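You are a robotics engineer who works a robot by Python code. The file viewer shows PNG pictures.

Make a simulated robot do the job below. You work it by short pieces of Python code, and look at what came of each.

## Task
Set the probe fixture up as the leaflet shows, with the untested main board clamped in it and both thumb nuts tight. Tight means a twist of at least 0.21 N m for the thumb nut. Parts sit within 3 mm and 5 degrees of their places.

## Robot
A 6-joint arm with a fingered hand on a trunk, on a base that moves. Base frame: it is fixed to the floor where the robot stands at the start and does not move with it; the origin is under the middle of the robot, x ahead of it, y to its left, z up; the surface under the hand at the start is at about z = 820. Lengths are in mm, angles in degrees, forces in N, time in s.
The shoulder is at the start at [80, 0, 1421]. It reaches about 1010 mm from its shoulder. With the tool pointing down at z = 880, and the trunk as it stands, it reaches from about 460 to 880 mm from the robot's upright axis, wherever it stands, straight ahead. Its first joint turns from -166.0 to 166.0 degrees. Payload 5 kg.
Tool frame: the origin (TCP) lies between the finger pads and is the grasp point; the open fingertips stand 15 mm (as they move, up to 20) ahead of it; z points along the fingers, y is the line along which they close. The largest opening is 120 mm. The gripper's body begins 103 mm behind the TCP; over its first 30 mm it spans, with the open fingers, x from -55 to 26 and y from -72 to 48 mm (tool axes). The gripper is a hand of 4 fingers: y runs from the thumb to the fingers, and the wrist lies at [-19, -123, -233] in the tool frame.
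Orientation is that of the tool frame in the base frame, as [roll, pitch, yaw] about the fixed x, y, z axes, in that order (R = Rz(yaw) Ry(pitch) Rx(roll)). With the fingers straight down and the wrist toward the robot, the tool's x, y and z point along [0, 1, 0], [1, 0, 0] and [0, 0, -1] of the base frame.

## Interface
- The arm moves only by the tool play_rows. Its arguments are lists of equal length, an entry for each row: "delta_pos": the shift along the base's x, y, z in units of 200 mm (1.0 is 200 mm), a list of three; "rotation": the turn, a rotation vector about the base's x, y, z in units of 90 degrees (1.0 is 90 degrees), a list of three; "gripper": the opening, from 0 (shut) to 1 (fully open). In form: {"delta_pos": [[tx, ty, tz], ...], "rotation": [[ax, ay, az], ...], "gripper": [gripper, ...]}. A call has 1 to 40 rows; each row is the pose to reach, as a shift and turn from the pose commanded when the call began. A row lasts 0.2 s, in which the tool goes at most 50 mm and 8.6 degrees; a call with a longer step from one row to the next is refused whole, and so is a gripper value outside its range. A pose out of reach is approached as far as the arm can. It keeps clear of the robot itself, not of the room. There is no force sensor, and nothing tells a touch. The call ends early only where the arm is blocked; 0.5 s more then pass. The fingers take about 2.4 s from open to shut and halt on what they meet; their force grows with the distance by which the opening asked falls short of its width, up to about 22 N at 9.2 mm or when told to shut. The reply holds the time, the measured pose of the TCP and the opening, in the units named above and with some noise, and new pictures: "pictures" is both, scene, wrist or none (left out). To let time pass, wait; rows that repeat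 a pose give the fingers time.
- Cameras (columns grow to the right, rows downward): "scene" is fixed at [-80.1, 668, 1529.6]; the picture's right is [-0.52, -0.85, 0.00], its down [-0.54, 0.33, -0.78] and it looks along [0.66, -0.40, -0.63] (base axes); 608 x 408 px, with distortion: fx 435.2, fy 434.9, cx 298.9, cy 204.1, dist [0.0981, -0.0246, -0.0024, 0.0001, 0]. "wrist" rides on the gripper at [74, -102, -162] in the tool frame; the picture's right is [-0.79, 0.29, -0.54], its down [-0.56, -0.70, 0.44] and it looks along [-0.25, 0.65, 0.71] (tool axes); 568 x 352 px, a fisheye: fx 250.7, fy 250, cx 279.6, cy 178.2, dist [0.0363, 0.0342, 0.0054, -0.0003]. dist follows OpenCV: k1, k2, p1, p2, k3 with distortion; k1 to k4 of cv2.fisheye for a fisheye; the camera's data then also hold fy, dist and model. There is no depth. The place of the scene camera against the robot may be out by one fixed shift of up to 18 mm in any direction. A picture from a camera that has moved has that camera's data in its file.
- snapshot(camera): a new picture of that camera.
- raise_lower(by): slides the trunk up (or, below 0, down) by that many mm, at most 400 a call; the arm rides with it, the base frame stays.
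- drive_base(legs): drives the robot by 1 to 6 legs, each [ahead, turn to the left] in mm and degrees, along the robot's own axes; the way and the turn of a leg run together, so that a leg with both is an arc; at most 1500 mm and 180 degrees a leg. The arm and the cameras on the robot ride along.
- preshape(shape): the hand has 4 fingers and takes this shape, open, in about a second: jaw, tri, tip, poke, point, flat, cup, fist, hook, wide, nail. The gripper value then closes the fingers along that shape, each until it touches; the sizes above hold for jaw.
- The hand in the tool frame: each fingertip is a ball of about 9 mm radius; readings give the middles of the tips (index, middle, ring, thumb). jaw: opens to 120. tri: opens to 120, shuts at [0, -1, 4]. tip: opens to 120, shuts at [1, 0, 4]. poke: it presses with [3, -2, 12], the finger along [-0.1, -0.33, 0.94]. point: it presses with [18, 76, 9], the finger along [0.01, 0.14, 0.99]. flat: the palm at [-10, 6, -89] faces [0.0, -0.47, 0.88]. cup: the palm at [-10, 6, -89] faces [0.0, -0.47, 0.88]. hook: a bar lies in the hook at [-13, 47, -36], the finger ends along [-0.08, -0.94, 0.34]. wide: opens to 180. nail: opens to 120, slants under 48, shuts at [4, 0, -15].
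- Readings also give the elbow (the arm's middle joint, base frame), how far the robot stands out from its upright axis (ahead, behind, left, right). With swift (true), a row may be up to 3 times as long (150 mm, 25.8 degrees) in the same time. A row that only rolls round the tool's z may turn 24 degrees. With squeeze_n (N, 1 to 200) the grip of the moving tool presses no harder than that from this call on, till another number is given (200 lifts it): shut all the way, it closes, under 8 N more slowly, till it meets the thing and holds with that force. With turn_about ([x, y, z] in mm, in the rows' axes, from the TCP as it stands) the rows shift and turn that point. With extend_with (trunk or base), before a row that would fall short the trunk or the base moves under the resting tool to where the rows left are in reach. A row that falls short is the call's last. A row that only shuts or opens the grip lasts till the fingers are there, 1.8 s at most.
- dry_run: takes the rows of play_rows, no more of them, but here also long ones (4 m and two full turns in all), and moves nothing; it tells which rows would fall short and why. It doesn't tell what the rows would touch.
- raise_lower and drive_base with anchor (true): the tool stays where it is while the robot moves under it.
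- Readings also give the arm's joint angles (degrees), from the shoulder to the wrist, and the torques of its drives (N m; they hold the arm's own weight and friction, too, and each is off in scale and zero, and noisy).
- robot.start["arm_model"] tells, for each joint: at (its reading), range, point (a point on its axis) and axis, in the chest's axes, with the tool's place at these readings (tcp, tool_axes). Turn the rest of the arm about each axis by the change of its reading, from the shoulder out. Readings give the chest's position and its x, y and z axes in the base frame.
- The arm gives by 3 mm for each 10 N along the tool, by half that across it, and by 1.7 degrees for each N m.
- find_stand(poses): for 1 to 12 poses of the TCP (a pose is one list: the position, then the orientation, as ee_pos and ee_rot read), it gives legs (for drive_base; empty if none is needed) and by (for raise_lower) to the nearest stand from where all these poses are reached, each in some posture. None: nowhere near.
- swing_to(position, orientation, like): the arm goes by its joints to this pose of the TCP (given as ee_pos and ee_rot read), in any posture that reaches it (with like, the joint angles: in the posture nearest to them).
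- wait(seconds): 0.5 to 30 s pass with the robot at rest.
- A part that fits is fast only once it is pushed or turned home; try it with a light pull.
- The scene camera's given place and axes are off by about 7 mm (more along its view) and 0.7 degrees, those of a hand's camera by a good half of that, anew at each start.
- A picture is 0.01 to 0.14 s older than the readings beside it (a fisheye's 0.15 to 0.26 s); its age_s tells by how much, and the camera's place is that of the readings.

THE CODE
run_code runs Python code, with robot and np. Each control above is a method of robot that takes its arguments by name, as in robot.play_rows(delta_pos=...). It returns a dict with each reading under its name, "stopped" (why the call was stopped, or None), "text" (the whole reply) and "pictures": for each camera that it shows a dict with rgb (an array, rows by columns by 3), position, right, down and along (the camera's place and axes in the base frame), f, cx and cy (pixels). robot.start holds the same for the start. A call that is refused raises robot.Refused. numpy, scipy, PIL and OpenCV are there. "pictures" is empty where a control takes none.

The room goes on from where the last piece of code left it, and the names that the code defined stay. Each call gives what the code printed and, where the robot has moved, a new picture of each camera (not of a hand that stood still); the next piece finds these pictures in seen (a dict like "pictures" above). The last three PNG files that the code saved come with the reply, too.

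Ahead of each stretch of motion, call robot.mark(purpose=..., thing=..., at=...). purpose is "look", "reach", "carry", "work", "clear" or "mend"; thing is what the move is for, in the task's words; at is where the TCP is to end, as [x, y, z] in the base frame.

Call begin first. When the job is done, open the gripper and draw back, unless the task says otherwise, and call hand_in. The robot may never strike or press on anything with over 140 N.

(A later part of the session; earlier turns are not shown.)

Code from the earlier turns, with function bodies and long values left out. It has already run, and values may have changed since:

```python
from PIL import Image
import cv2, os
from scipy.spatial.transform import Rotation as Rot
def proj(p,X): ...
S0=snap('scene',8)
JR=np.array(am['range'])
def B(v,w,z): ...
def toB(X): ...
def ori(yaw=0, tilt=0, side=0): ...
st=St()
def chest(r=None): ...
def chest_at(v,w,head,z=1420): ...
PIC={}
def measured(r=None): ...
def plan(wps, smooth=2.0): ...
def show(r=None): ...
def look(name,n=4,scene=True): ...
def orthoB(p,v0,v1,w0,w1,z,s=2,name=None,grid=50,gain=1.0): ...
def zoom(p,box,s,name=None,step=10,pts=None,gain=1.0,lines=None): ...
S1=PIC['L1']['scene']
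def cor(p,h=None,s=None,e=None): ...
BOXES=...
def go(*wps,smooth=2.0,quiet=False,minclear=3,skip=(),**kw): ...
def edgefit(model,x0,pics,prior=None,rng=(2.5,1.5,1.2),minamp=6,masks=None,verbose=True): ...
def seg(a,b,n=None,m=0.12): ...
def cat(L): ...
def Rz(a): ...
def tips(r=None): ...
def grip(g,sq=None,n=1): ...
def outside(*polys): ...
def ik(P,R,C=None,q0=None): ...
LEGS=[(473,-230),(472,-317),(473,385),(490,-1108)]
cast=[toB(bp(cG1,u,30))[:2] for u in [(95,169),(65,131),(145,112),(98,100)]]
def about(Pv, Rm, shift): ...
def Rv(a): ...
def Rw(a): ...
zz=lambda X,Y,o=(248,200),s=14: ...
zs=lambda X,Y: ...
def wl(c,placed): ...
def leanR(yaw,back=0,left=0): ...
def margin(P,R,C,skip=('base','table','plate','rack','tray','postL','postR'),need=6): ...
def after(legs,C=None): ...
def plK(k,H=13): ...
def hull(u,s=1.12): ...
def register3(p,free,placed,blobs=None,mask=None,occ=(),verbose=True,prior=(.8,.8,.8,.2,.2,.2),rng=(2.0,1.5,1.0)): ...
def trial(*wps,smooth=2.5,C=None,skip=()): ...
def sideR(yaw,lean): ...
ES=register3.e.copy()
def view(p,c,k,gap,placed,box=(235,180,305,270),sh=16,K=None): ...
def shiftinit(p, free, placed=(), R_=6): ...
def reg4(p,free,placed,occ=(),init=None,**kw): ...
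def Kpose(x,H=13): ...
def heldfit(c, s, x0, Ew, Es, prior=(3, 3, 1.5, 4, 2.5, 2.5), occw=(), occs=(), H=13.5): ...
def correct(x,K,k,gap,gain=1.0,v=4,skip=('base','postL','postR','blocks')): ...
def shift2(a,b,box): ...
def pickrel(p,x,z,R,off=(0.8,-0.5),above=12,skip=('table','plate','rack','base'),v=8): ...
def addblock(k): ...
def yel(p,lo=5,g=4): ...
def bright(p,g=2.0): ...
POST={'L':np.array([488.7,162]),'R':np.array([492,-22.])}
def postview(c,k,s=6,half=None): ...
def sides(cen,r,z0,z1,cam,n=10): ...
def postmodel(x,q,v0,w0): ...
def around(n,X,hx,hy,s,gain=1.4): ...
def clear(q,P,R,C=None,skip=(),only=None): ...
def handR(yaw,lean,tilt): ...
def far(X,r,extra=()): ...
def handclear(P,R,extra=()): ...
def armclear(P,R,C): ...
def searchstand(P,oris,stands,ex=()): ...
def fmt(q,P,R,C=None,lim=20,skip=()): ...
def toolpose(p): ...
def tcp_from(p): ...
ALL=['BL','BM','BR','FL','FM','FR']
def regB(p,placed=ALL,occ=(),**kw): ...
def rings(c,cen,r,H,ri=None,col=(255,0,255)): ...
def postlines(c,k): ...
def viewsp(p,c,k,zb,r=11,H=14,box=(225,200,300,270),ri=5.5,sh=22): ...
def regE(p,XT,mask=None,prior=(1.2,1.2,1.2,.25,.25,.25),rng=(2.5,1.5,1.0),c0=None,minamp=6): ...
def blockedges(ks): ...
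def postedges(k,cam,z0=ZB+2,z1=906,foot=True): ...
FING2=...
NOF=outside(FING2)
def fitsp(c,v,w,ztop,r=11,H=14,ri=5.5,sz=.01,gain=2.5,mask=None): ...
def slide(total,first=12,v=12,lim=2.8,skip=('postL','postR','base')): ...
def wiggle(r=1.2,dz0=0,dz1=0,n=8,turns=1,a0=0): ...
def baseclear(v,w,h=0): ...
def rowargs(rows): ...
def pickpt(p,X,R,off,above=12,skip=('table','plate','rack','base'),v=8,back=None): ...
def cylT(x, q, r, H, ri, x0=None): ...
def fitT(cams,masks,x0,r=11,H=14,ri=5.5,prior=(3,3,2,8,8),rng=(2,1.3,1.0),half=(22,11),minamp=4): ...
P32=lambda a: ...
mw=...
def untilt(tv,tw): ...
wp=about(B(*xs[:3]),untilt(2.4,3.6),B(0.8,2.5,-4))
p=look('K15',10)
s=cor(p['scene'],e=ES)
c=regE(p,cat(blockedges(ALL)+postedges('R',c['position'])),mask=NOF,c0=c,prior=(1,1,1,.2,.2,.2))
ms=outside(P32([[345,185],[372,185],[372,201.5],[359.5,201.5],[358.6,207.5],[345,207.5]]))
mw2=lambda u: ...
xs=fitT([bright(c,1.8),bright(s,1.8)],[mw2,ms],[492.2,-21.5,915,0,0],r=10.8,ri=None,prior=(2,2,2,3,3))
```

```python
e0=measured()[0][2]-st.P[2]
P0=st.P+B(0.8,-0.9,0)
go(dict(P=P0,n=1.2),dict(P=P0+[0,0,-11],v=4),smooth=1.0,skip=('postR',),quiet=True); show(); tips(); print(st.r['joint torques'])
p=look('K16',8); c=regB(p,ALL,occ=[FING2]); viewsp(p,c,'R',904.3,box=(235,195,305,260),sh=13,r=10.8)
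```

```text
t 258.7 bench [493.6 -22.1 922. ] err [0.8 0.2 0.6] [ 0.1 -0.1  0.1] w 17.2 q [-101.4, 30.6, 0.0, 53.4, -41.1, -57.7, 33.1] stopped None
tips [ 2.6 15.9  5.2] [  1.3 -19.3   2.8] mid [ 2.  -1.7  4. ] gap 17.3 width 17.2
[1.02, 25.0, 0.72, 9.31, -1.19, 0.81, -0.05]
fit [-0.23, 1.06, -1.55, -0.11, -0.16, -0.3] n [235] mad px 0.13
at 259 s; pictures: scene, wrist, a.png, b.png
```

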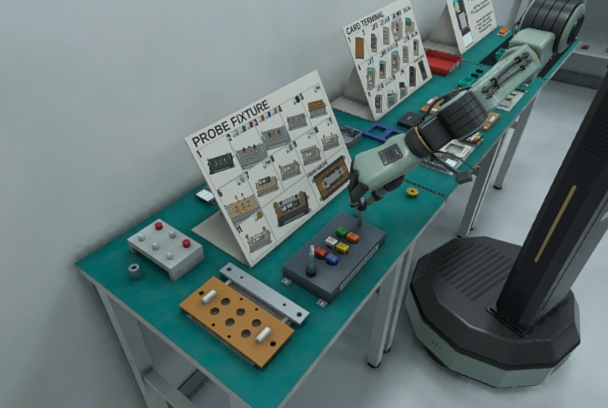

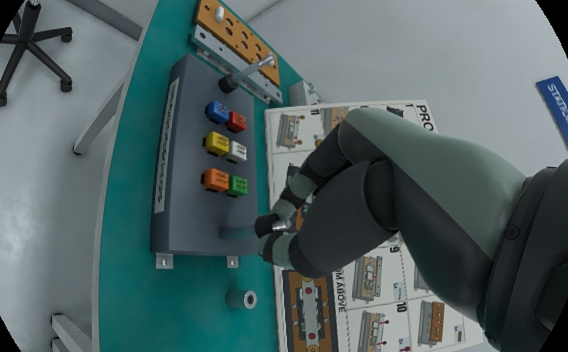

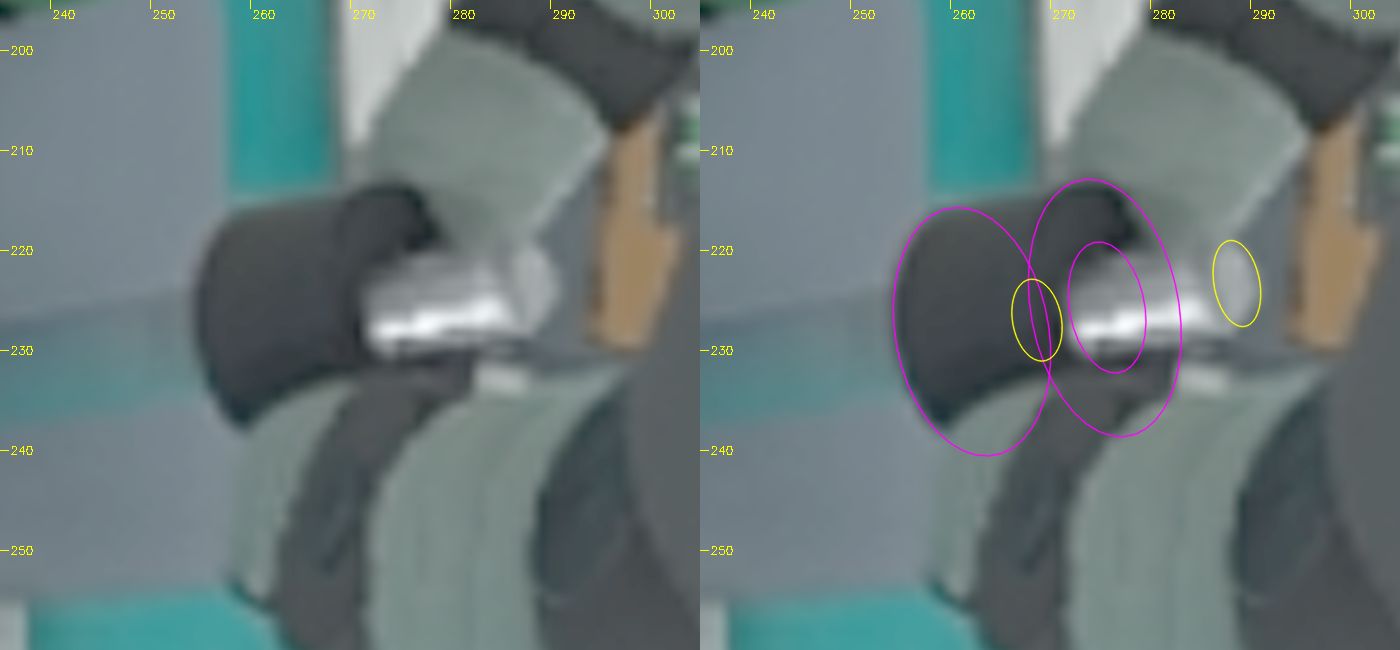

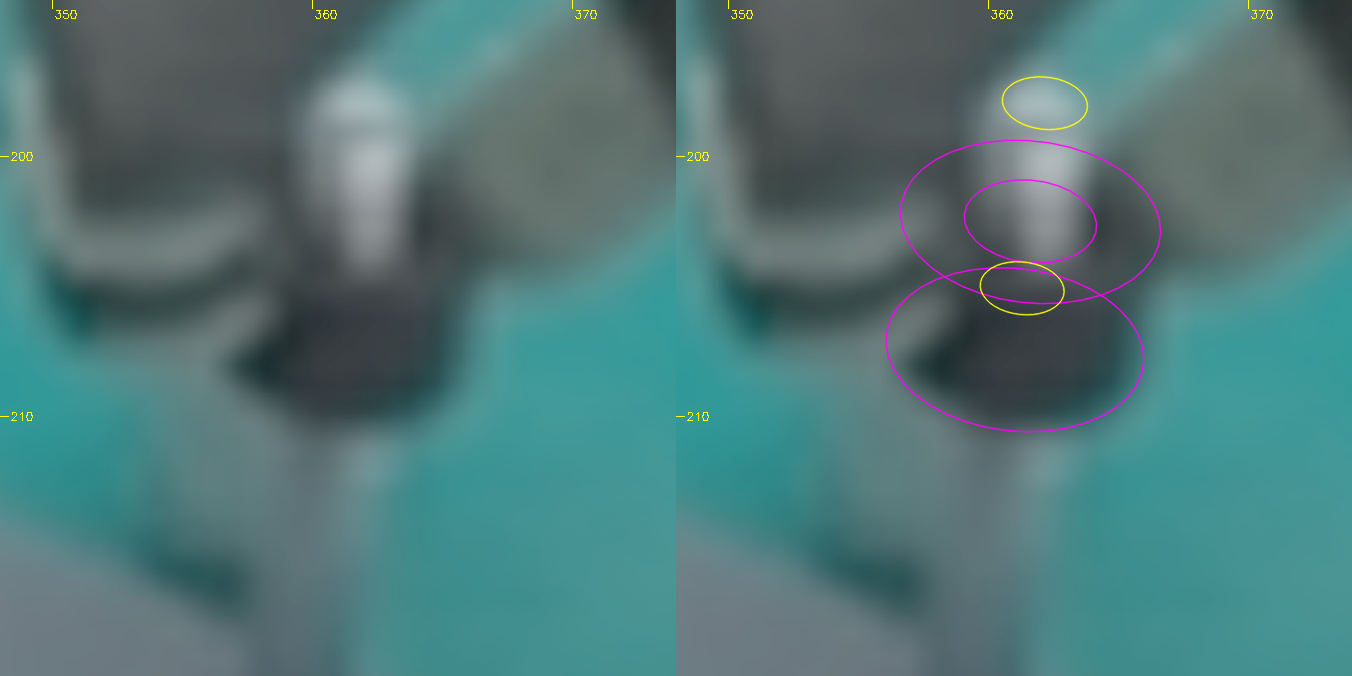

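```python
import inspect
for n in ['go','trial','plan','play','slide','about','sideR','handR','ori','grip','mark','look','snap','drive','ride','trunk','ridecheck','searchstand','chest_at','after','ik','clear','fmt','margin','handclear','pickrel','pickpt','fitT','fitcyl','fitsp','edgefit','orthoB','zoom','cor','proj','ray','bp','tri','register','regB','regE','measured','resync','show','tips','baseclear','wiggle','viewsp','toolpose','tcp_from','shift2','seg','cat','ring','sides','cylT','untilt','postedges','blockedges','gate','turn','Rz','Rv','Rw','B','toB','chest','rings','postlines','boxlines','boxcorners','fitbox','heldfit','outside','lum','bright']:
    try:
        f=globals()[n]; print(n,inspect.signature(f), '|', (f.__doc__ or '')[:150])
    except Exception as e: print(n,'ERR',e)
print(toB(st.P),st.g)
print(st.r['text'])
print(BOXES)
```

```text
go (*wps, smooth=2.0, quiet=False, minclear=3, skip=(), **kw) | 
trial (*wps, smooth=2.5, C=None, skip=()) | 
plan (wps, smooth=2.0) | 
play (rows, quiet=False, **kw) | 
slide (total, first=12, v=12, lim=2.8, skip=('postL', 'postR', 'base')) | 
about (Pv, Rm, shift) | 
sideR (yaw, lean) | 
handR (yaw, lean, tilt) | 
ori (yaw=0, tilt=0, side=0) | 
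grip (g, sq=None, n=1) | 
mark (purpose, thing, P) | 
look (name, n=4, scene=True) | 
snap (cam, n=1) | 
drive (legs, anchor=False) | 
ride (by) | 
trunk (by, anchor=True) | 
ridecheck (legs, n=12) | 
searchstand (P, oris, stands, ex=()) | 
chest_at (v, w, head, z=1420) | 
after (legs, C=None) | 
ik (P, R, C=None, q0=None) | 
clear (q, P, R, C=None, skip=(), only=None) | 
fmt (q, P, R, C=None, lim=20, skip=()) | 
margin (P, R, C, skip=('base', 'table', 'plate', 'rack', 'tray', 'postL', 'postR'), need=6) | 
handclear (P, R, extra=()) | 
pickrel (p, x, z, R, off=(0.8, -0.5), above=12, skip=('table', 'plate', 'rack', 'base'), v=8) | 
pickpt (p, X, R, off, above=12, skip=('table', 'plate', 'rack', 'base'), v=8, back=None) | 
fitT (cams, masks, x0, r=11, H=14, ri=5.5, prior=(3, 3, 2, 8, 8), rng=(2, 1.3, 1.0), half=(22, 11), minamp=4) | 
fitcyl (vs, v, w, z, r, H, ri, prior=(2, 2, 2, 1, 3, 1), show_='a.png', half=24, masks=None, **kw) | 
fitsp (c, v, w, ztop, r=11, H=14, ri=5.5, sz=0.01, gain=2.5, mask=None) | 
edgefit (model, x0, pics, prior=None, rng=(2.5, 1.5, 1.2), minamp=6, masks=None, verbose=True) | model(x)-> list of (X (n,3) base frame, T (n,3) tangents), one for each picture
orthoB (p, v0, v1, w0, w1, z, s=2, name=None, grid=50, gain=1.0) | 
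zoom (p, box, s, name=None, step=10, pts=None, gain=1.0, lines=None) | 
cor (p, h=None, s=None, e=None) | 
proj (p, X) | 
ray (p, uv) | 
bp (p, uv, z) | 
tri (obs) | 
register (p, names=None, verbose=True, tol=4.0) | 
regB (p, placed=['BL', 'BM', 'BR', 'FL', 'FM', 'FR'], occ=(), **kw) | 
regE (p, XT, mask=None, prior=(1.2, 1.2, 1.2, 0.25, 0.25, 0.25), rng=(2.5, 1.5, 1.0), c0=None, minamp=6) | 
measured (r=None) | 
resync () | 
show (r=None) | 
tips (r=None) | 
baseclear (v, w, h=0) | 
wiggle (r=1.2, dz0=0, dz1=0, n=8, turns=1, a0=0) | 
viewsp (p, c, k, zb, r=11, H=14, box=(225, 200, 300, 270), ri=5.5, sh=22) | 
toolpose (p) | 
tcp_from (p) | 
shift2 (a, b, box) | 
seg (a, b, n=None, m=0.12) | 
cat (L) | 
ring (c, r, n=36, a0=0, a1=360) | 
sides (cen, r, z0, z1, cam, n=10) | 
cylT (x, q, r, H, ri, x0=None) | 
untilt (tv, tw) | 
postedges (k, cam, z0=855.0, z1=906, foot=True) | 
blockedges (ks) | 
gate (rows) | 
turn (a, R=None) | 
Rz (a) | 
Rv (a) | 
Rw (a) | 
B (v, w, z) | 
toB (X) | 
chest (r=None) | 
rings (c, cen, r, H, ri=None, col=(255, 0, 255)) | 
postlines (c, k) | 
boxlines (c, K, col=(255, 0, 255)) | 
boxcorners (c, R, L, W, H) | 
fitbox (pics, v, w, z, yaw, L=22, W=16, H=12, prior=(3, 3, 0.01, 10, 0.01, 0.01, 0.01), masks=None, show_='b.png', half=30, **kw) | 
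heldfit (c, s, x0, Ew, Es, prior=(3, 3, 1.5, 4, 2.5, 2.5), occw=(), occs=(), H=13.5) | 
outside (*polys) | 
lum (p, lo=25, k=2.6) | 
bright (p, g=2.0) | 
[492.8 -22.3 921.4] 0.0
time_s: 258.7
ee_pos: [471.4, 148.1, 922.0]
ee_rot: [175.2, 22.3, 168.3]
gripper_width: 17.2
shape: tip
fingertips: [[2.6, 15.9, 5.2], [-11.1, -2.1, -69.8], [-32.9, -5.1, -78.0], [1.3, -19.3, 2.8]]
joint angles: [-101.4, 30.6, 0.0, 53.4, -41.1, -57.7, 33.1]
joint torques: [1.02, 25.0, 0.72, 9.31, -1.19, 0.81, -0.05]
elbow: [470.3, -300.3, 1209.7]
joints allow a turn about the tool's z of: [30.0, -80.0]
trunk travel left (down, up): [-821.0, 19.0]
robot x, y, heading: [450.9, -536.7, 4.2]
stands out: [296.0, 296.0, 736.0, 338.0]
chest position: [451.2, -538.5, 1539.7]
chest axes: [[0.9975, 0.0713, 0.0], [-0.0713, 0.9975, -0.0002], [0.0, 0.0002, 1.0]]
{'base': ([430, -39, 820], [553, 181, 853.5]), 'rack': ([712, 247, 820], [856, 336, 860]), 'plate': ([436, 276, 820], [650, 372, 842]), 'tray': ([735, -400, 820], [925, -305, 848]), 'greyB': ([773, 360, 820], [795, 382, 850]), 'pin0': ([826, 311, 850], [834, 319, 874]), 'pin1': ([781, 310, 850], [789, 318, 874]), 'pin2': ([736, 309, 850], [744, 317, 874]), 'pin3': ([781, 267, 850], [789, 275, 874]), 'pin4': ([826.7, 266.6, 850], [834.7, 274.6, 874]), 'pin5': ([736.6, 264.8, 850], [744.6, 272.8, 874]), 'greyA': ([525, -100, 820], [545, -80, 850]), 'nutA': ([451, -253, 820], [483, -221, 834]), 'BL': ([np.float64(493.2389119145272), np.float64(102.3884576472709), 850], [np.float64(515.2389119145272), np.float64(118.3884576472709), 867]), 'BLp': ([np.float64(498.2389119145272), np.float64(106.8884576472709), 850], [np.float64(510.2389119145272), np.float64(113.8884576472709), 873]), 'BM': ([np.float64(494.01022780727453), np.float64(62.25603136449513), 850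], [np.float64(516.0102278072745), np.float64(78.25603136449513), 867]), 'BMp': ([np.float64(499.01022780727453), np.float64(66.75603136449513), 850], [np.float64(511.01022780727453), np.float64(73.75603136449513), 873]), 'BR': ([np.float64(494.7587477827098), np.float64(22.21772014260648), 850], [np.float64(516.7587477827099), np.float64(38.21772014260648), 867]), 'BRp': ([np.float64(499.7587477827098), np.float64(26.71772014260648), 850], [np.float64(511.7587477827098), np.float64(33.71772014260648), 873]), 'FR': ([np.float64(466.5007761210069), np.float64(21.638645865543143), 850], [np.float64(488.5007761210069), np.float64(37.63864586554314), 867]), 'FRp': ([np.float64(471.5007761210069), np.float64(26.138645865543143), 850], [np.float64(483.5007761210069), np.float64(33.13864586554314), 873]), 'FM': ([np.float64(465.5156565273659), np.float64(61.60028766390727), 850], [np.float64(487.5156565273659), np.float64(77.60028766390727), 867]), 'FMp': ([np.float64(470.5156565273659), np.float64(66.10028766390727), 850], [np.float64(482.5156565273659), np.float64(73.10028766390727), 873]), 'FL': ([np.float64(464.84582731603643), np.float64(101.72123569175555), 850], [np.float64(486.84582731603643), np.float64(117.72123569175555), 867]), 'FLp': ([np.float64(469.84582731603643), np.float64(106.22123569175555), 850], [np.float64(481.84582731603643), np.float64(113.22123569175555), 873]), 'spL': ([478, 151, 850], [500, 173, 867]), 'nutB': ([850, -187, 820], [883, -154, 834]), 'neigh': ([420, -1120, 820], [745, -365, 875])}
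at 259 s; pictures: none, as the robot has not moved
```

```python
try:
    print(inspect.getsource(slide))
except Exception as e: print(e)
p=look('R0',2)
from PIL import Image
Image.fromarray(np.clip(p['rgb'],0,255).astype(np.uint8)).resize((1136,704),Image.LANCZOS).save('a.png')
Image.fromarray(np.clip(p['scene']['rgb'],0,255).astype(np.uint8)).resize((1216,816),Image.LANCZOS).save('b.png')
print(st.R, sideR(60,26))
import dis
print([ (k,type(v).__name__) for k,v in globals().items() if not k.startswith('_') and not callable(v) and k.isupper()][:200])
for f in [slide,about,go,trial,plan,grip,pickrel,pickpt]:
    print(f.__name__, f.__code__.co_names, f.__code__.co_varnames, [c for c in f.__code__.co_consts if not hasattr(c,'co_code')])
```

```text
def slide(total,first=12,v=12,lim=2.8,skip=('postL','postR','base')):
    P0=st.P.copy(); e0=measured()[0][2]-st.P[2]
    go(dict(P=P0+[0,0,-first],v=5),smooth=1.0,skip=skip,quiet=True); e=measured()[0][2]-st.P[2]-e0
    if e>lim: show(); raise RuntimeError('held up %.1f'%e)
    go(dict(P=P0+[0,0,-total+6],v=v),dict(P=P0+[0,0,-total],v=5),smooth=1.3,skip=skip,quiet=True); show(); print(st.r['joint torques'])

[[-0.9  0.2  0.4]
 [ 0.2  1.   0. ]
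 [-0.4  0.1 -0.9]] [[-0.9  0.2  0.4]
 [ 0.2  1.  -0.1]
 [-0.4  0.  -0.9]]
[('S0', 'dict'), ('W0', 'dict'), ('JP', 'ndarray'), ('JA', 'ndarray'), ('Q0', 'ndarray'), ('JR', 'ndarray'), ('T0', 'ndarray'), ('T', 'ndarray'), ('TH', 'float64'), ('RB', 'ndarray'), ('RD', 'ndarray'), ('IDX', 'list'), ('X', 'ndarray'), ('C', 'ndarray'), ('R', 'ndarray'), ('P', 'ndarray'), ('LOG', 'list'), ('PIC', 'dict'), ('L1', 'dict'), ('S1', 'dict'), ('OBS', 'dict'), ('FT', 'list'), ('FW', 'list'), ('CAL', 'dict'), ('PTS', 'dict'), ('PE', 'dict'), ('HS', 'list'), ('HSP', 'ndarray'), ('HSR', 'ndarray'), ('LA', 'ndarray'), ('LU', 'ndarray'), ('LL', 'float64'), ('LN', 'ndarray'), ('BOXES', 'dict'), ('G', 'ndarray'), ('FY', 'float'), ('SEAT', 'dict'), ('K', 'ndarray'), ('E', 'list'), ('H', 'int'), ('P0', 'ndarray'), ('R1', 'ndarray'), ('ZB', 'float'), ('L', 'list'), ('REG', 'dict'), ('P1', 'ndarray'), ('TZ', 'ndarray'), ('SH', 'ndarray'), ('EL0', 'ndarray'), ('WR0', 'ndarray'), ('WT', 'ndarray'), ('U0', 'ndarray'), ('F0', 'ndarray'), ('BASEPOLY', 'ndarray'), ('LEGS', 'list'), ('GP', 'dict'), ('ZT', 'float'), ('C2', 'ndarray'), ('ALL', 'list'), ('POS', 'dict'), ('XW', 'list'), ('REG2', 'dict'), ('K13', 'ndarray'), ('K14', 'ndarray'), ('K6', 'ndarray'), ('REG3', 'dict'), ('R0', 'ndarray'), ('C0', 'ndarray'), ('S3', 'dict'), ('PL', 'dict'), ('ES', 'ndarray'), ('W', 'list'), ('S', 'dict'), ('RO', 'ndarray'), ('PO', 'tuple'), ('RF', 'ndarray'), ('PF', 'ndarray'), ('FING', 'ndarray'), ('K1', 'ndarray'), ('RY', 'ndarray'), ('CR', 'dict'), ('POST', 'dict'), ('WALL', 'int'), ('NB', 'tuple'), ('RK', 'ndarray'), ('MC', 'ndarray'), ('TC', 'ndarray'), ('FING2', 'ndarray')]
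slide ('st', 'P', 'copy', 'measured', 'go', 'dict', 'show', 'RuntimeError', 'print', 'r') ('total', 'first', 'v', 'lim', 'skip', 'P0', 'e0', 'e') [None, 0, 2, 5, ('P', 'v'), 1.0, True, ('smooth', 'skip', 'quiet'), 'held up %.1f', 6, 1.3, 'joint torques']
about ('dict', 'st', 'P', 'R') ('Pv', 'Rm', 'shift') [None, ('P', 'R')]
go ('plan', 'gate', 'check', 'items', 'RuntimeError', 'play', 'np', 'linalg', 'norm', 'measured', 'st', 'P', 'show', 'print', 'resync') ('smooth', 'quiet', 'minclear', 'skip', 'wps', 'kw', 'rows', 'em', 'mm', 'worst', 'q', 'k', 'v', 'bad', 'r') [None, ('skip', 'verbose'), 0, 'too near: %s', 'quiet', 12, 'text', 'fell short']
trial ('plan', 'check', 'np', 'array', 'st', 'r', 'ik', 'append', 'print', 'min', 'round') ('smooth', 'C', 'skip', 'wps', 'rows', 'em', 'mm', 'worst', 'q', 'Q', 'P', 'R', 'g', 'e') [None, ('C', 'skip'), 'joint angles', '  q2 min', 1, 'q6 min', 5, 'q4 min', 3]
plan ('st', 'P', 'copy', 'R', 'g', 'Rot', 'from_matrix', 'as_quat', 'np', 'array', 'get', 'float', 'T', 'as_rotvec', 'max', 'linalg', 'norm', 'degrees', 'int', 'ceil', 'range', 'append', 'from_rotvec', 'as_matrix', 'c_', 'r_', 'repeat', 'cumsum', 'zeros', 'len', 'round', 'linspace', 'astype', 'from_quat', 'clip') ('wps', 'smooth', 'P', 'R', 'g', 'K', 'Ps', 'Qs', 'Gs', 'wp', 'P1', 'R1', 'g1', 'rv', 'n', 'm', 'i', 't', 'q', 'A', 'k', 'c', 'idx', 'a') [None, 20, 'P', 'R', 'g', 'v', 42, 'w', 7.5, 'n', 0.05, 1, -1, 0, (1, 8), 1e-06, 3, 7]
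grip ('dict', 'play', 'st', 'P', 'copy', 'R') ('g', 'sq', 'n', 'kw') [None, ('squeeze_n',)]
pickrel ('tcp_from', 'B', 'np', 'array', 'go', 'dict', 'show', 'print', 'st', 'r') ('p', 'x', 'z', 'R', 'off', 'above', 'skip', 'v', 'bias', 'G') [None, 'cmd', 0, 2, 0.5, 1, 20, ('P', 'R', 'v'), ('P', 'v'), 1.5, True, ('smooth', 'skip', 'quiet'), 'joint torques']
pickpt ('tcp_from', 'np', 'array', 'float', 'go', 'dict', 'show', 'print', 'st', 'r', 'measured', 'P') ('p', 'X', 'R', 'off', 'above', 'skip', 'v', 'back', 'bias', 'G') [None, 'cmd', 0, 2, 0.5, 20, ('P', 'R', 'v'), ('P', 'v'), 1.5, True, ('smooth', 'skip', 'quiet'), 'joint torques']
at 259 s; pictures: a.png, b.png
```

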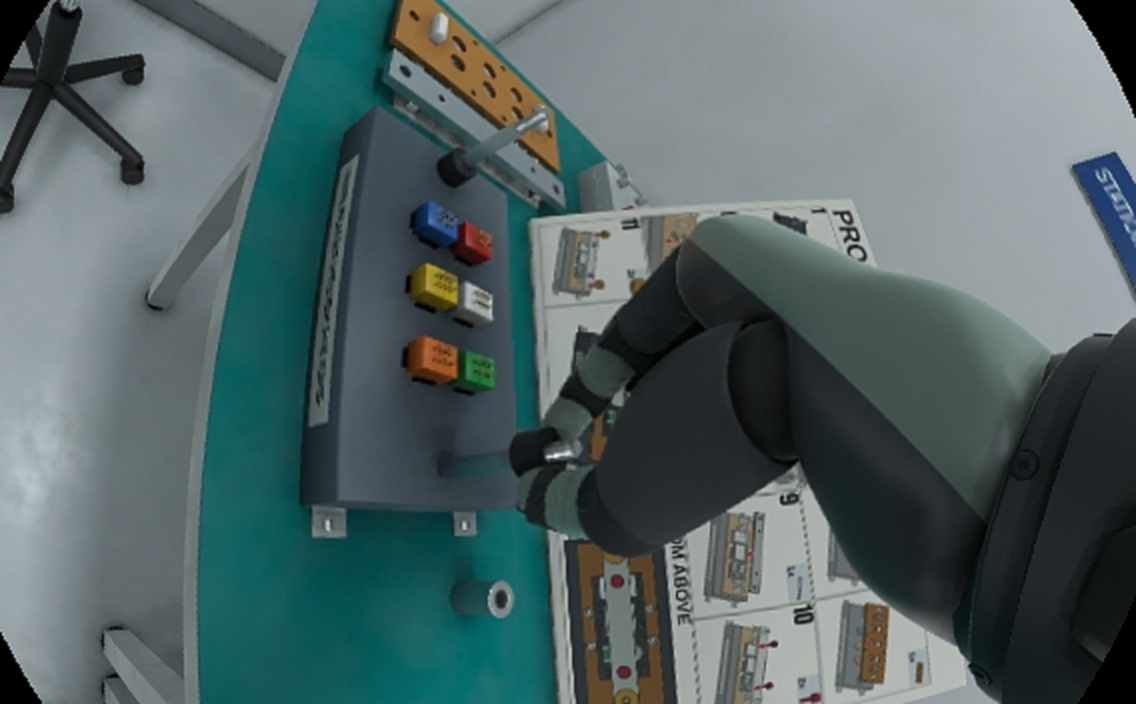

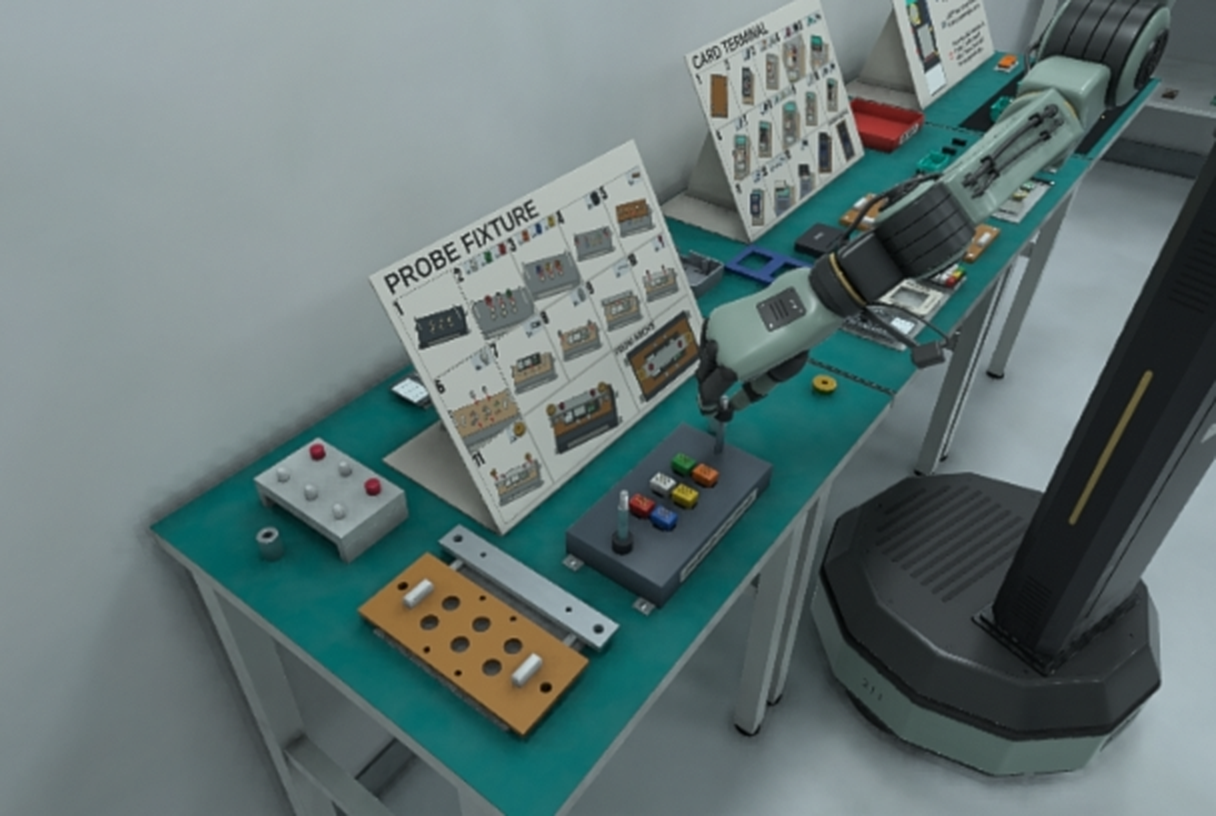

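```python
pin=st.P+st.R@np.array([1,-1.5,4.3])
print(toB(pin))
Rn=sideR(60,-8)
print(np.degrees(st.R.T@Rot.from_matrix(Rn@st.R.T).as_rotvec()))
ax=st.R[:,1]; print(toB(ax))
Rm=Rot.from_rotvec(np.radians(34)*ax).as_matrix()
print(toB((Rm@st.R)[:,2]), toB(Rn[:,2]))
w1=dict(P=st.P+[0,0,-9],v=5)
w2=about(pin,Rm,np.array([0,0,-12.])); w2['w']=5
w3=dict(P=w2['P']+[0,0,-37],v=10)
rows=trial(w1,w2,w3,smooth=1.3,skip=('postR',))
print(toB(w3['P']))
```

```text
[492.9 -23.7 917. ]
[ 4.3 30.3 -0.5]
[0.5 0.9 0.1]
[-0.1  0.2 -1. ] [-0.1  0.1 -1. ]
rows 14 ik err 0 joint margin 49.0 max dq 7.1 q end [-87.7  24.5   0.   55.2   2.4 -37.   14. ] 
  near: {'base': (2.4, 19, 13), 'BR': (22.0, 20, 13), 'BRp': (22.4, 22, 13), 'FR': (24.1, 20, 13), 'FRp': (30.3, 20, 12)}
  q2 min 23.1 q6 min -57.3 q4 min 51.0
[495.1 -23.5 872.1]
at 259 s; pictures: none, as the robot has not moved
```

```python
e0=measured()[0][2]-st.P[2]
pin=st.P+st.R@np.array([1,-1.5,5.0])
w1=dict(P=st.P+[0,0,-9],v=5)
w2=about(pin,Rm,np.array([0,0,-14.])); w2['w']=5
go(w1,w2,smooth=1.3,skip=('postR','base'),quiet=True); show(); print(st.r['joint torques'], measured()[0][2]-st.P[2]-e0); tips()
p=look('K17',3)
c=cor(p); s=cor(p['scene'],e=ES)
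X=B(*POST['R'],897)
u=proj(c,X)[0].round(); zoom(c,(u[0]-45,u[1]-35,u[0]+45,u[1]+35),10,'a.png',gain=1.5,lines=postlines(c,'R'))
u=proj(s,X)[0].round(); zoom(s,(u[0]-30,u[1]-30,u[0]+30,u[1]+30),12,'b.png',gain=1.5);
```

```text
t 261.2 bench [495.6 -24.7 907.9] err [ 0.2 -1.   0.8] [ 0.  -0.1 -0.1] w 17.7 q [-87.7, 22.7, 0.0, 64.1, 1.7, -44.1, 14.7] stopped None
[1.52, 21.19, 0.35, 9.39, -0.3, 1.07, -0.12] 0.21246470558105557
tips [ 2.2 17.2  5.3] [  1.5 -18.    3. ] mid [ 1.9 -0.4  4.2] gap 17.3 width 17.7
at 261 s; pictures: scene, wrist, a.png, b.png
```

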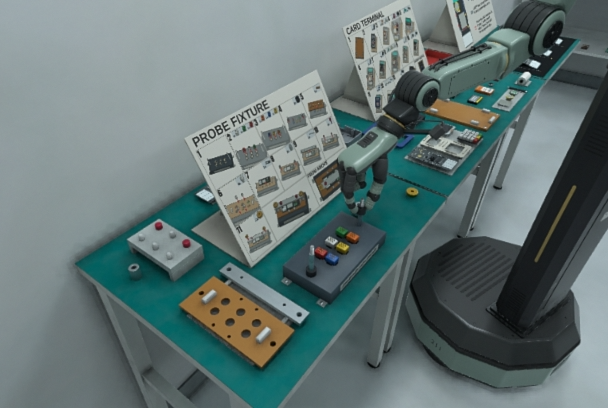

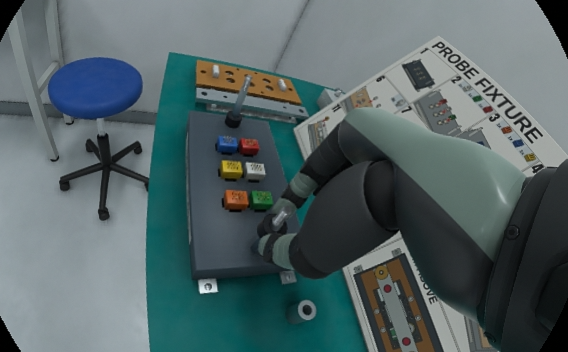

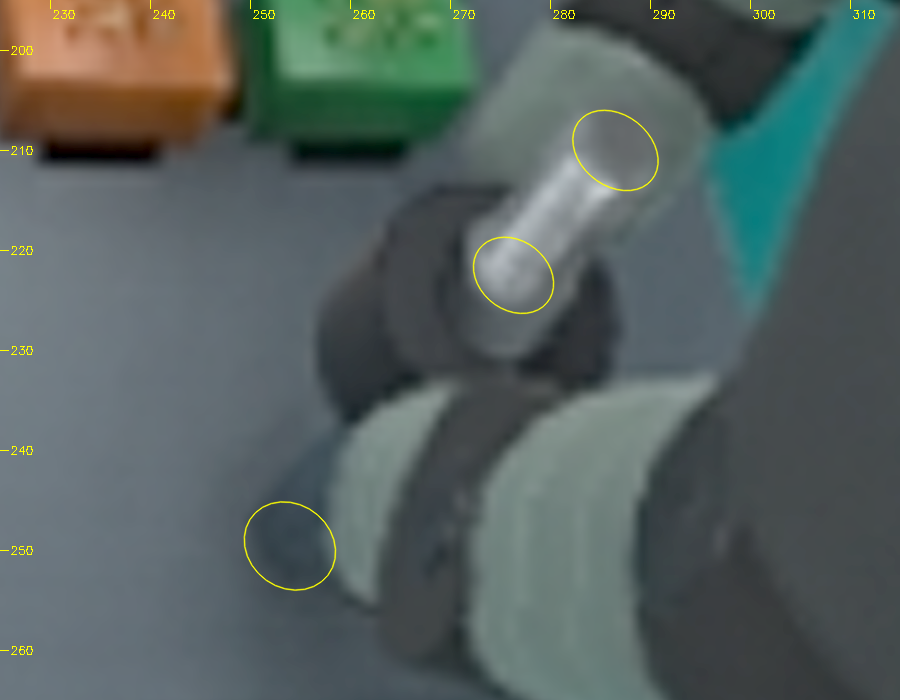

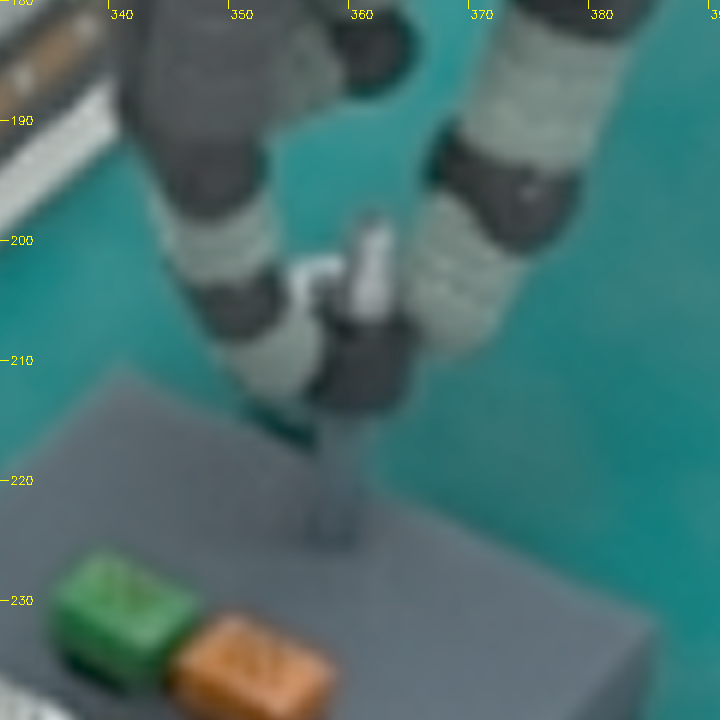

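```python
e0=measured()[0][2]-st.P[2]
P0=st.P.copy()
go(dict(P=P0+[0,0,-29],v=12),dict(P=P0+[0,0,-35.5],v=5),smooth=1.3,skip=('postL','postR','base'),quiet=True); show(); print(st.r['joint torques'], measured()[0][2]-st.P[2]-e0); tips()
p=look('K18',3)
c=cor(p); s=cor(p['scene'],e=ES)
X=B(*POST['R'],865)
u=proj(c,X)[0].round(); zoom(c,(u[0]-45,u[1]-35,u[0]+45,u[1]+35),10,'a.png',gain=1.5,lines=rings(c,B(*POST['R'],867),11,14))
u=proj(s,X)[0].round(); zoom(s,(u[0]-30,u[1]-30,u[0]+30,u[1]+30),12,'b.png',gain=1.5,lines=rings(s,B(*POST['R'],867),11,14));
```

```text
t 262.7 bench [496.2 -23.6 871.1] err [ 0.8  0.1 -0.5] [-0.  -0.2 -0.1] w 19.9 q [-87.7, 24.3, 0.0, 55.5, 1.8, -37.1, 14.4] stopped None
[0.78, 22.13, 0.78, 9.22, -0.03, 1.3, -0.07] -1.2999999999999545
tips [ 1.7 16.   4.2] [  0.3 -17.7   3.9] mid [ 1.  -0.8  4. ] gap 15.7 width 19.9
at 263 s; pictures: scene, wrist, a.png, b.png
```

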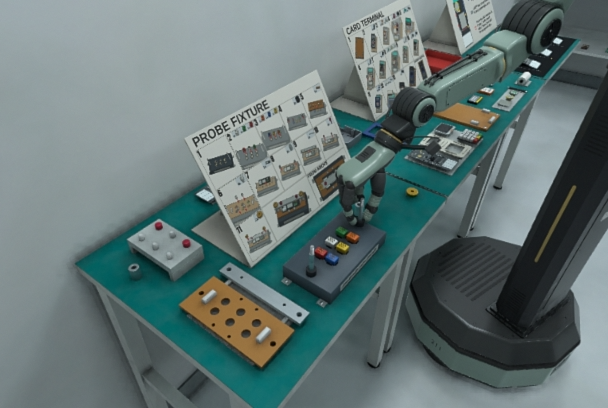

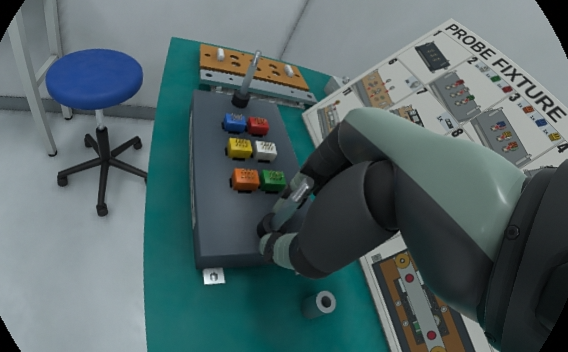

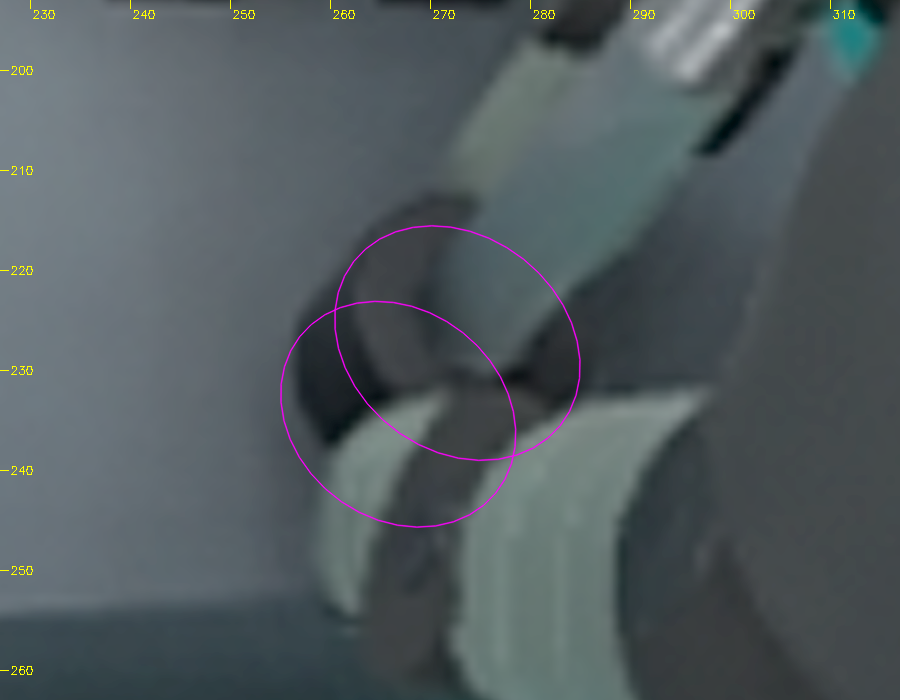

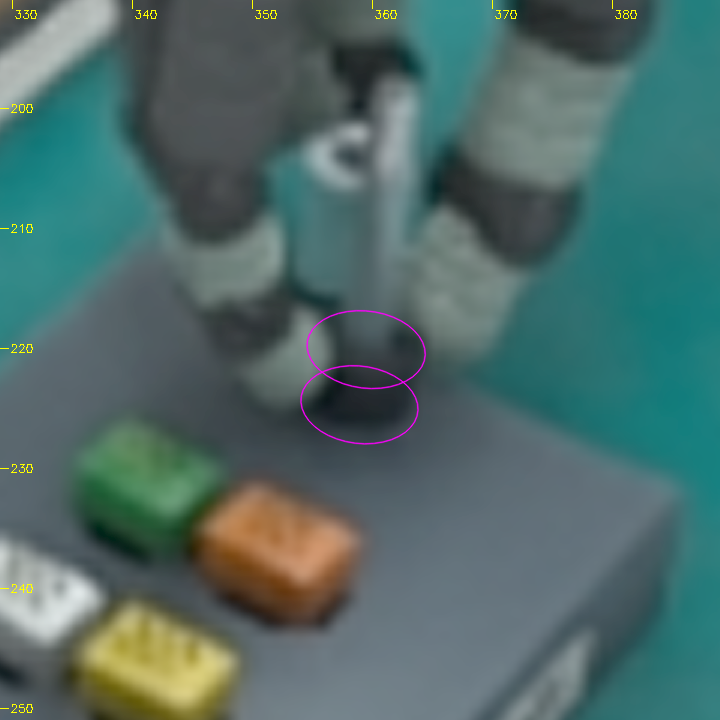

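```python
print(LEGS,cast,JR)
BOXES['spR']=([481,-34,850],[504,-11,867])
poses={'pk':(B(544,324.5,838),ori(90)),'pkU':(B(544,324.5,950),ori(90)),'mid':(B(510,200,960),ori(45)),'plU':(B(490.7,69.8,945),ori(1)),'pl':(B(490.7,69.8,874),ori(1))}
res=[]
for v in (-60,-40,-20,0,20,40):
  for w in (-60,0,60,100,140):
    if baseclear(v,w).min()<15: continue
    for h in (0,30,60):
      for z in (1350,1420,1480,1540):
        C=chest_at(v,w,h,z); m=[margin(P,R,C)[0] for P,R in poses.values()]
        res.append((round(min(m),1),v,w,h,z,np.round(m).tolist()))
res.sort(reverse=True)
for r_ in res[:25]: print(r_)
```

```text
[(473, -230), (472, -317), (473, 385), (490, -1108)] [array([138.9, 453.2]), array([-72. , 591.7]), array([251. , 858.5]), array([ -7.8, 831.2])] [[-164.  164.]
 [ -66.  124.]
 [   0.    0.]
 [   2.  147.]
 [-164.  164.]
 [-115.  115.]
 [-172.  172.]]
(-16.0, 40, 60, 60, 1540, [22.0, 22.0, 9.0, -0.0, -16.0])
(-16.0, 40, 60, 60, 1480, [27.0, 14.0, 11.0, 2.0, -16.0])
(-16.0, 40, 60, 60, 1420, [21.0, 7.0, 15.0, 6.0, -16.0])
(-16.0, 40, 60, 60, 1350, [12.0, -2.0, 4.0, 11.0, -16.0])
(-16.0, 40, 60, 30, 1540, [24.0, 23.0, 4.0, -5.0, -16.0])
(-16.0, 40, 60, 30, 1480, [23.0, 15.0, 7.0, -3.0, -16.0])
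(-16.0, 40, 60, 30, 1420, [22.0, 8.0, 11.0, 1.0, -16.0])
(-16.0, 40, 60, 30, 1350, [13.0, -2.0, 4.0, 8.0, -16.0])
(-16.0, 40, 60, 0, 1540, [24.0, 23.0, 3.0, -7.0, -16.0])
(-16.0, 40, 60, 0, 1480, [23.0, 18.0, 6.0, -6.0, -16.0])
(-16.0, 40, 60, 0, 1420, [24.0, 10.0, 10.0, -2.0, -16.0])
(-16.0, 40, 60, 0, 1350, [16.0, 2.0, 5.0, 6.0, -16.0])
(-16.0, 40, 0, 60, 1540, [20.0, 26.0, 9.0, -2.0, -16.0])
(-16.0, 40, 0, 60, 1480, [27.0, 18.0, 11.0, 0.0, -16.0])
(-16.0, 40, 0, 60, 1420, [25.0, 11.0, 15.0, 4.0, -16.0])
(-16.0, 40, 0, 60, 1350, [16.0, 3.0, 6.0, 11.0, -16.0])
(-16.0, 40, 0, 30, 1540, [22.0, 26.0, 5.0, -6.0, -16.0])
(-16.0, 40, 0, 30, 1480, [26.0, 20.0, 7.0, -4.0, -16.0])
(-16.0, 40, 0, 30, 1420, [26.0, 12.0, 11.0, -0.0, -16.0])
(-16.0, 40, 0, 30, 1350, [17.0, 4.0, 7.0, 7.0, -16.0])
(-16.0, 40, 0, 0, 1540, [22.0, 27.0, 5.0, -7.0, -16.0])
(-16.0, 40, 0, 0, 1480, [27.0, 23.0, 7.0, -5.0, -16.0])
(-16.0, 40, 0, 0, 1420, [27.0, 15.0, 11.0, -1.0, -16.0])
(-16.0, 40, 0, 0, 1350, [20.0, 6.0, 8.0, 6.0, -16.0])
(-16.0, 40, -60, 60, 1540, [17.0, 29.0, 10.0, -1.0, -16.0])
at 263 s; pictures: none, as the robot has not moved
```

```python
BLK=tuple(k+s for k in ALL for s in ('','p'))
SK=('base','table','plate','rack','tray','postL','postR','spL','spR')+BLK+tuple('pin%d'%i for i in range(6))
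res=[]
for v in (-60,-40,-20,0,20,40):
  for w in (0,60,100,140):
    if baseclear(v,w).min()<15: continue
    for h in (0,30,60):
      for z in (1350,1420,1480):
        C=chest_at(v,w,h,z); m=[margin(P,R,C,SK)[0] for P,R in poses.values()]
        rk=max(margin(B(830,315,872),handR(y,l,0),chest_at(v,w,h,zz),SK)[0] for y in (0,-30,30) for l in (0,) for zz in (1200,1300))
        bd=max(margin(B(868,112,838),handR(y,l,0),chest_at(v,w,h,zz),SK)[0] for y in (3,) for l in (46,) for zz in (1100,1200,1300))
        res.append((round(min(m),1),v,w,h,z,np.round(m).tolist(),round(rk),round(bd)))
res.sort(reverse=True)
for r_ in res[:40]: print(r_)
```

```text
(np.float64(14.3), -60, 100, 60, 1480, [14.0, 18.0, 25.0, 17.0, 15.0], 4, -17)
(np.float64(13.9), -60, 0, 60, 1420, [19.0, 17.0, 22.0, 18.0, 14.0], -17, -36)
(np.float64(13.4), -60, 60, 60, 1480, [14.0, 20.0, 24.0, 15.0, 13.0], -2, -23)
(np.float64(13.0), -60, 60, 60, 1420, [21.0, 13.0, 19.0, 19.0, 15.0], -2, -23)
(np.float64(12.2), -40, 100, 60, 1480, [18.0, 16.0, 22.0, 14.0, 12.0], 11, -3)
(np.float64(11.6), -60, 0, 0, 1350, [25.0, 12.0, 12.0, 14.0, 13.0], -4, -18)
(np.float64(11.4), -40, 60, 60, 1420, [23.0, 11.0, 18.0, 16.0, 12.0], 9, -4)
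(np.float64(11.2), -60, 0, 60, 1480, [11.0, 23.0, 24.0, 14.0, 12.0], -17, -36)
(np.float64(11.1), -40, 0, 60, 1420, [22.0, 16.0, 21.0, 15.0, 11.0], 1, -16)
(np.float64(10.7), -40, 60, 60, 1480, [17.0, 19.0, 22.0, 13.0, 11.0], 9, -4)
(np.float64(10.4), -60, 100, 60, 1420, [21.0, 10.0, 17.0, 20.0, 16.0], 4, -17)
(np.float64(10.3), -60, 60, 30, 1420, [24.0, 13.0, 19.0, 14.0, 10.0], 9, -5)
(np.float64(10.0), -40, 0, 0, 1350, [23.0, 10.0, 11.0, 13.0, 10.0], 7, -10)
(np.float64(10.0), -60, 100, 30, 1420, [24.0, 10.0, 17.0, 15.0, 11.0], 12, -4)
(np.float64(9.8), -60, 100, 30, 1480, [19.0, 17.0, 20.0, 12.0, 10.0], 12, -4)
(np.float64(9.8), -60, 0, 30, 1420, [22.0, 17.0, 22.0, 14.0, 10.0], 0, -15)
(np.float64(9.6), -20, 60, 60, 1420, [24.0, 10.0, 17.0, 14.0, 10.0], 14, -2)
(np.float64(9.5), -20, 100, 60, 1480, [21.0, 14.0, 20.0, 12.0, 10.0], 16, -3)
(np.float64(9.5), -40, 0, 60, 1480, [15.0, 23.0, 22.0, 12.0, 10.0], 1, -16)
(np.float64(9.5), -60, 0, 60, 1350, [22.0, 10.0, 12.0, 16.0, 18.0], -17, -36)
(np.float64(9.4), -60, 0, 30, 1350, [22.0, 9.0, 11.0, 15.0, 14.0], 0, -15)
(np.float64(8.9), -60, 100, 0, 1420, [26.0, 12.0, 18.0, 13.0, 9.0], 12, -6)
(np.float64(8.8), -40, 100, 60, 1420, [23.0, 9.0, 16.0, 17.0, 14.0], 11, -3)
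(np.float64(8.8), -60, 0, 0, 1420, [22.0, 20.0, 23.0, 13.0, 9.0], -4, -18)
(np.float64(8.7), -40, 100, 30, 1420, [22.0, 9.0, 16.0, 13.0, 9.0], 17, -4)
(np.float64(8.7), -60, 60, 30, 1480, [18.0, 20.0, 20.0, 11.0, 9.0], 9, -5)
(np.float64(8.4), -20, 0, 60, 1420, [25.0, 14.0, 20.0, 12.0, 8.0], 10, -7)
(np.float64(8.4), -60, 60, 0, 1420, [24.0, 15.0, 20.0, 12.0, 8.0], 9, -7)
(np.float64(8.2), -60, 0, 30, 1480, [16.0, 24.0, 21.0, 10.0, 8.0], 0, -15)
(np.float64(8.0), -20, 60, 60, 1480, [20.0, 17.0, 19.0, 10.0, 8.0], 14, -2)
(np.float64(8.0), -40, 0, 30, 1350, [21.0, 8.0, 10.0, 14.0, 11.0], 9, -9)
(np.float64(7.9), -40, 0, 60, 1350, [21.0, 8.0, 11.0, 15.0, 15.0], 1, -16)
(np.float64(7.6), -40, 60, 30, 1420, [25.0, 11.0, 18.0, 12.0, 8.0], 15, -5)
(np.float64(7.4), -20, 0, 0, 1350, [22.0, 9.0, 10.0, 13.0, 7.0], 13, -10)
(np.float64(7.3), -20, 100, 60, 1420, [21.0, 7.0, 15.0, 15.0, 11.0], 16, -3)
(np.float64(7.2), -60, 100, 0, 1480, [20.0, 19.0, 19.0, 9.0, 7.0], 12, -6)
(np.float64(7.2), -60, 0, 0, 1480, [15.0, 26.0, 20.0, 9.0, 7.0], -4, -18)
(np.float64(7.1), -40, 100, 30, 1480, [22.0, 16.0, 18.0, 9.0, 7.0], 17, -4)
(np.float64(7.1), -40, 0, 30, 1420, [25.0, 16.0, 21.0, 11.0, 7.0], 9, -9)
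(np.float64(7.1), -60, 60, 0, 1350, [20.0, 7.0, 10.0, 14.0, 12.0], 9, -7)
at 263 s; pictures: none, as the robot has not moved
```

```python
def anchorcheck(legs,P,R,n=10,C=None):
    C=(chest() if C is None else C).copy(); out=[]; q=np.array(st.r['joint angles'])
    for a,t in legs:
        for i in range(n):
            D=np.eye(4); D[:3,:3]=Rz(t/n); D[:3,3]=Rz(t/n/2)@[a/n,0,0]; C=C@D
            q,e=ik(P,R,C,q); b=toB(C[:3,3]); cl=min(clear(q,P,R,C).items(),key=lambda kv:kv[1][0])
            print(np.round(b),round(np.degrees(np.arctan2(C[1,0],C[0,0]))-20),'q',np.round(q),'e',round(e,1),'base',baseclear(*b[:2]).min(),cl)
    return C
Pu=st.P+[0,0,95]; print(toB(chest()[:3,3]))
anchorcheck([[0,166],[870,-82]],Pu,st.R,n=8)
orthoB(cor(PIC['K18']['scene'],e=ES),-500,600,-1300,700,0,0.5,'a.png',grid=100);
orthoB(cor(S0) if 'rgb' in S0 else cor(S1),-500,600,-1300,700,0,0.5,'b.png',grid=100);
```

```text
[ 239.8 -660.2 1539.7]
[ 240. -660. 1540.] 5 q [-66.  18.   0.  81.   2. -57.  14.] e 0.0 base 40.0 ('postR', (20.8, 19))
[ 240. -660. 1540.] 26 q [-43.  14.   0.  86.   4. -58.  12.] e 0.0 base 40.0 ('postR', (20.8, 19))
[ 240. -660. 1540.] 46 q [-20.  12.   0.  89.   6. -59.   9.] e 0.0 base 40.0 ('postR', (20.8, 19))
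[ 240. -660. 1540.] 67 q [  5.  12.   0.  90.   9. -60.   5.] e 0.0 base 40.0 ('postR', (20.8, 19))
[ 240. -660. 1540.] 88 q [ 29.  13.   0.  89.  11. -60.   1.] e 0.0 base 40.0 ('postR', (20.8, 19))
[ 240. -660. 1540.] 109 q [ 52.  16.   0.  85.  14. -60.  -2.] e 0.0 base 40.0 ('postR', (20.8, 19))
[ 240. -660. 1540.] 129 q [ 74.  19.   0.  79.  15. -58.  -5.] e 0.0 base 40.0 ('postR', (20.8, 19))
[ 240. -660. 1540.] 150 q [ 95.  24.   0.  72.  16. -56.  -6.] e 0.0 base 40.0 ('postR', (20.8, 19))
[ 151. -598. 1540.] 140 q [ 97.  23.   0.  73.  24. -60. -18.] e 0.0 base 51.0 ('postR', (20.8, 19))
[  74. -521. 1540.] 130 q [ 98.  23.   0.  73.  30. -65. -30.] e 0.0 base 73.0 ('postR', (20.8, 19))
[  13. -431. 1540.] 119 q [100.  24.   0.  72.  35. -72. -41.] e 0.0 base 103.0 ('postR', (20.8, 19))
[ -32. -332. 1540.] 109 q [101.  25.   0.  71.  39. -78. -50.] e 0.0 base 139.0 ('postR', (20.8, 19))
[ -58. -226. 1540.] 99 q [102.  26.   0.  69.  42. -85. -60.] e 0.0 base 166.0 ('postR', (20.8, 19))
[ -65. -118. 1540.] 89 q [103.  27.   0.  66.  43. -92. -69.] e 0.0 base 181.0 ('postR', (20.8, 19))
[ -53.  -10. 1540.] 78 q [104.  29.   0.  63.  43. -98. -78.] e 0.0 base 131.0 ('postR', (20.8, 19))
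[ -21.   95. 1540.] 68 q [ 104.   32.    0.   59.   41. -104.  -87.] e 0.0 base 23.0 ('postR', (20.8, 19))
at 263 s; pictures: a.png, b.png
```

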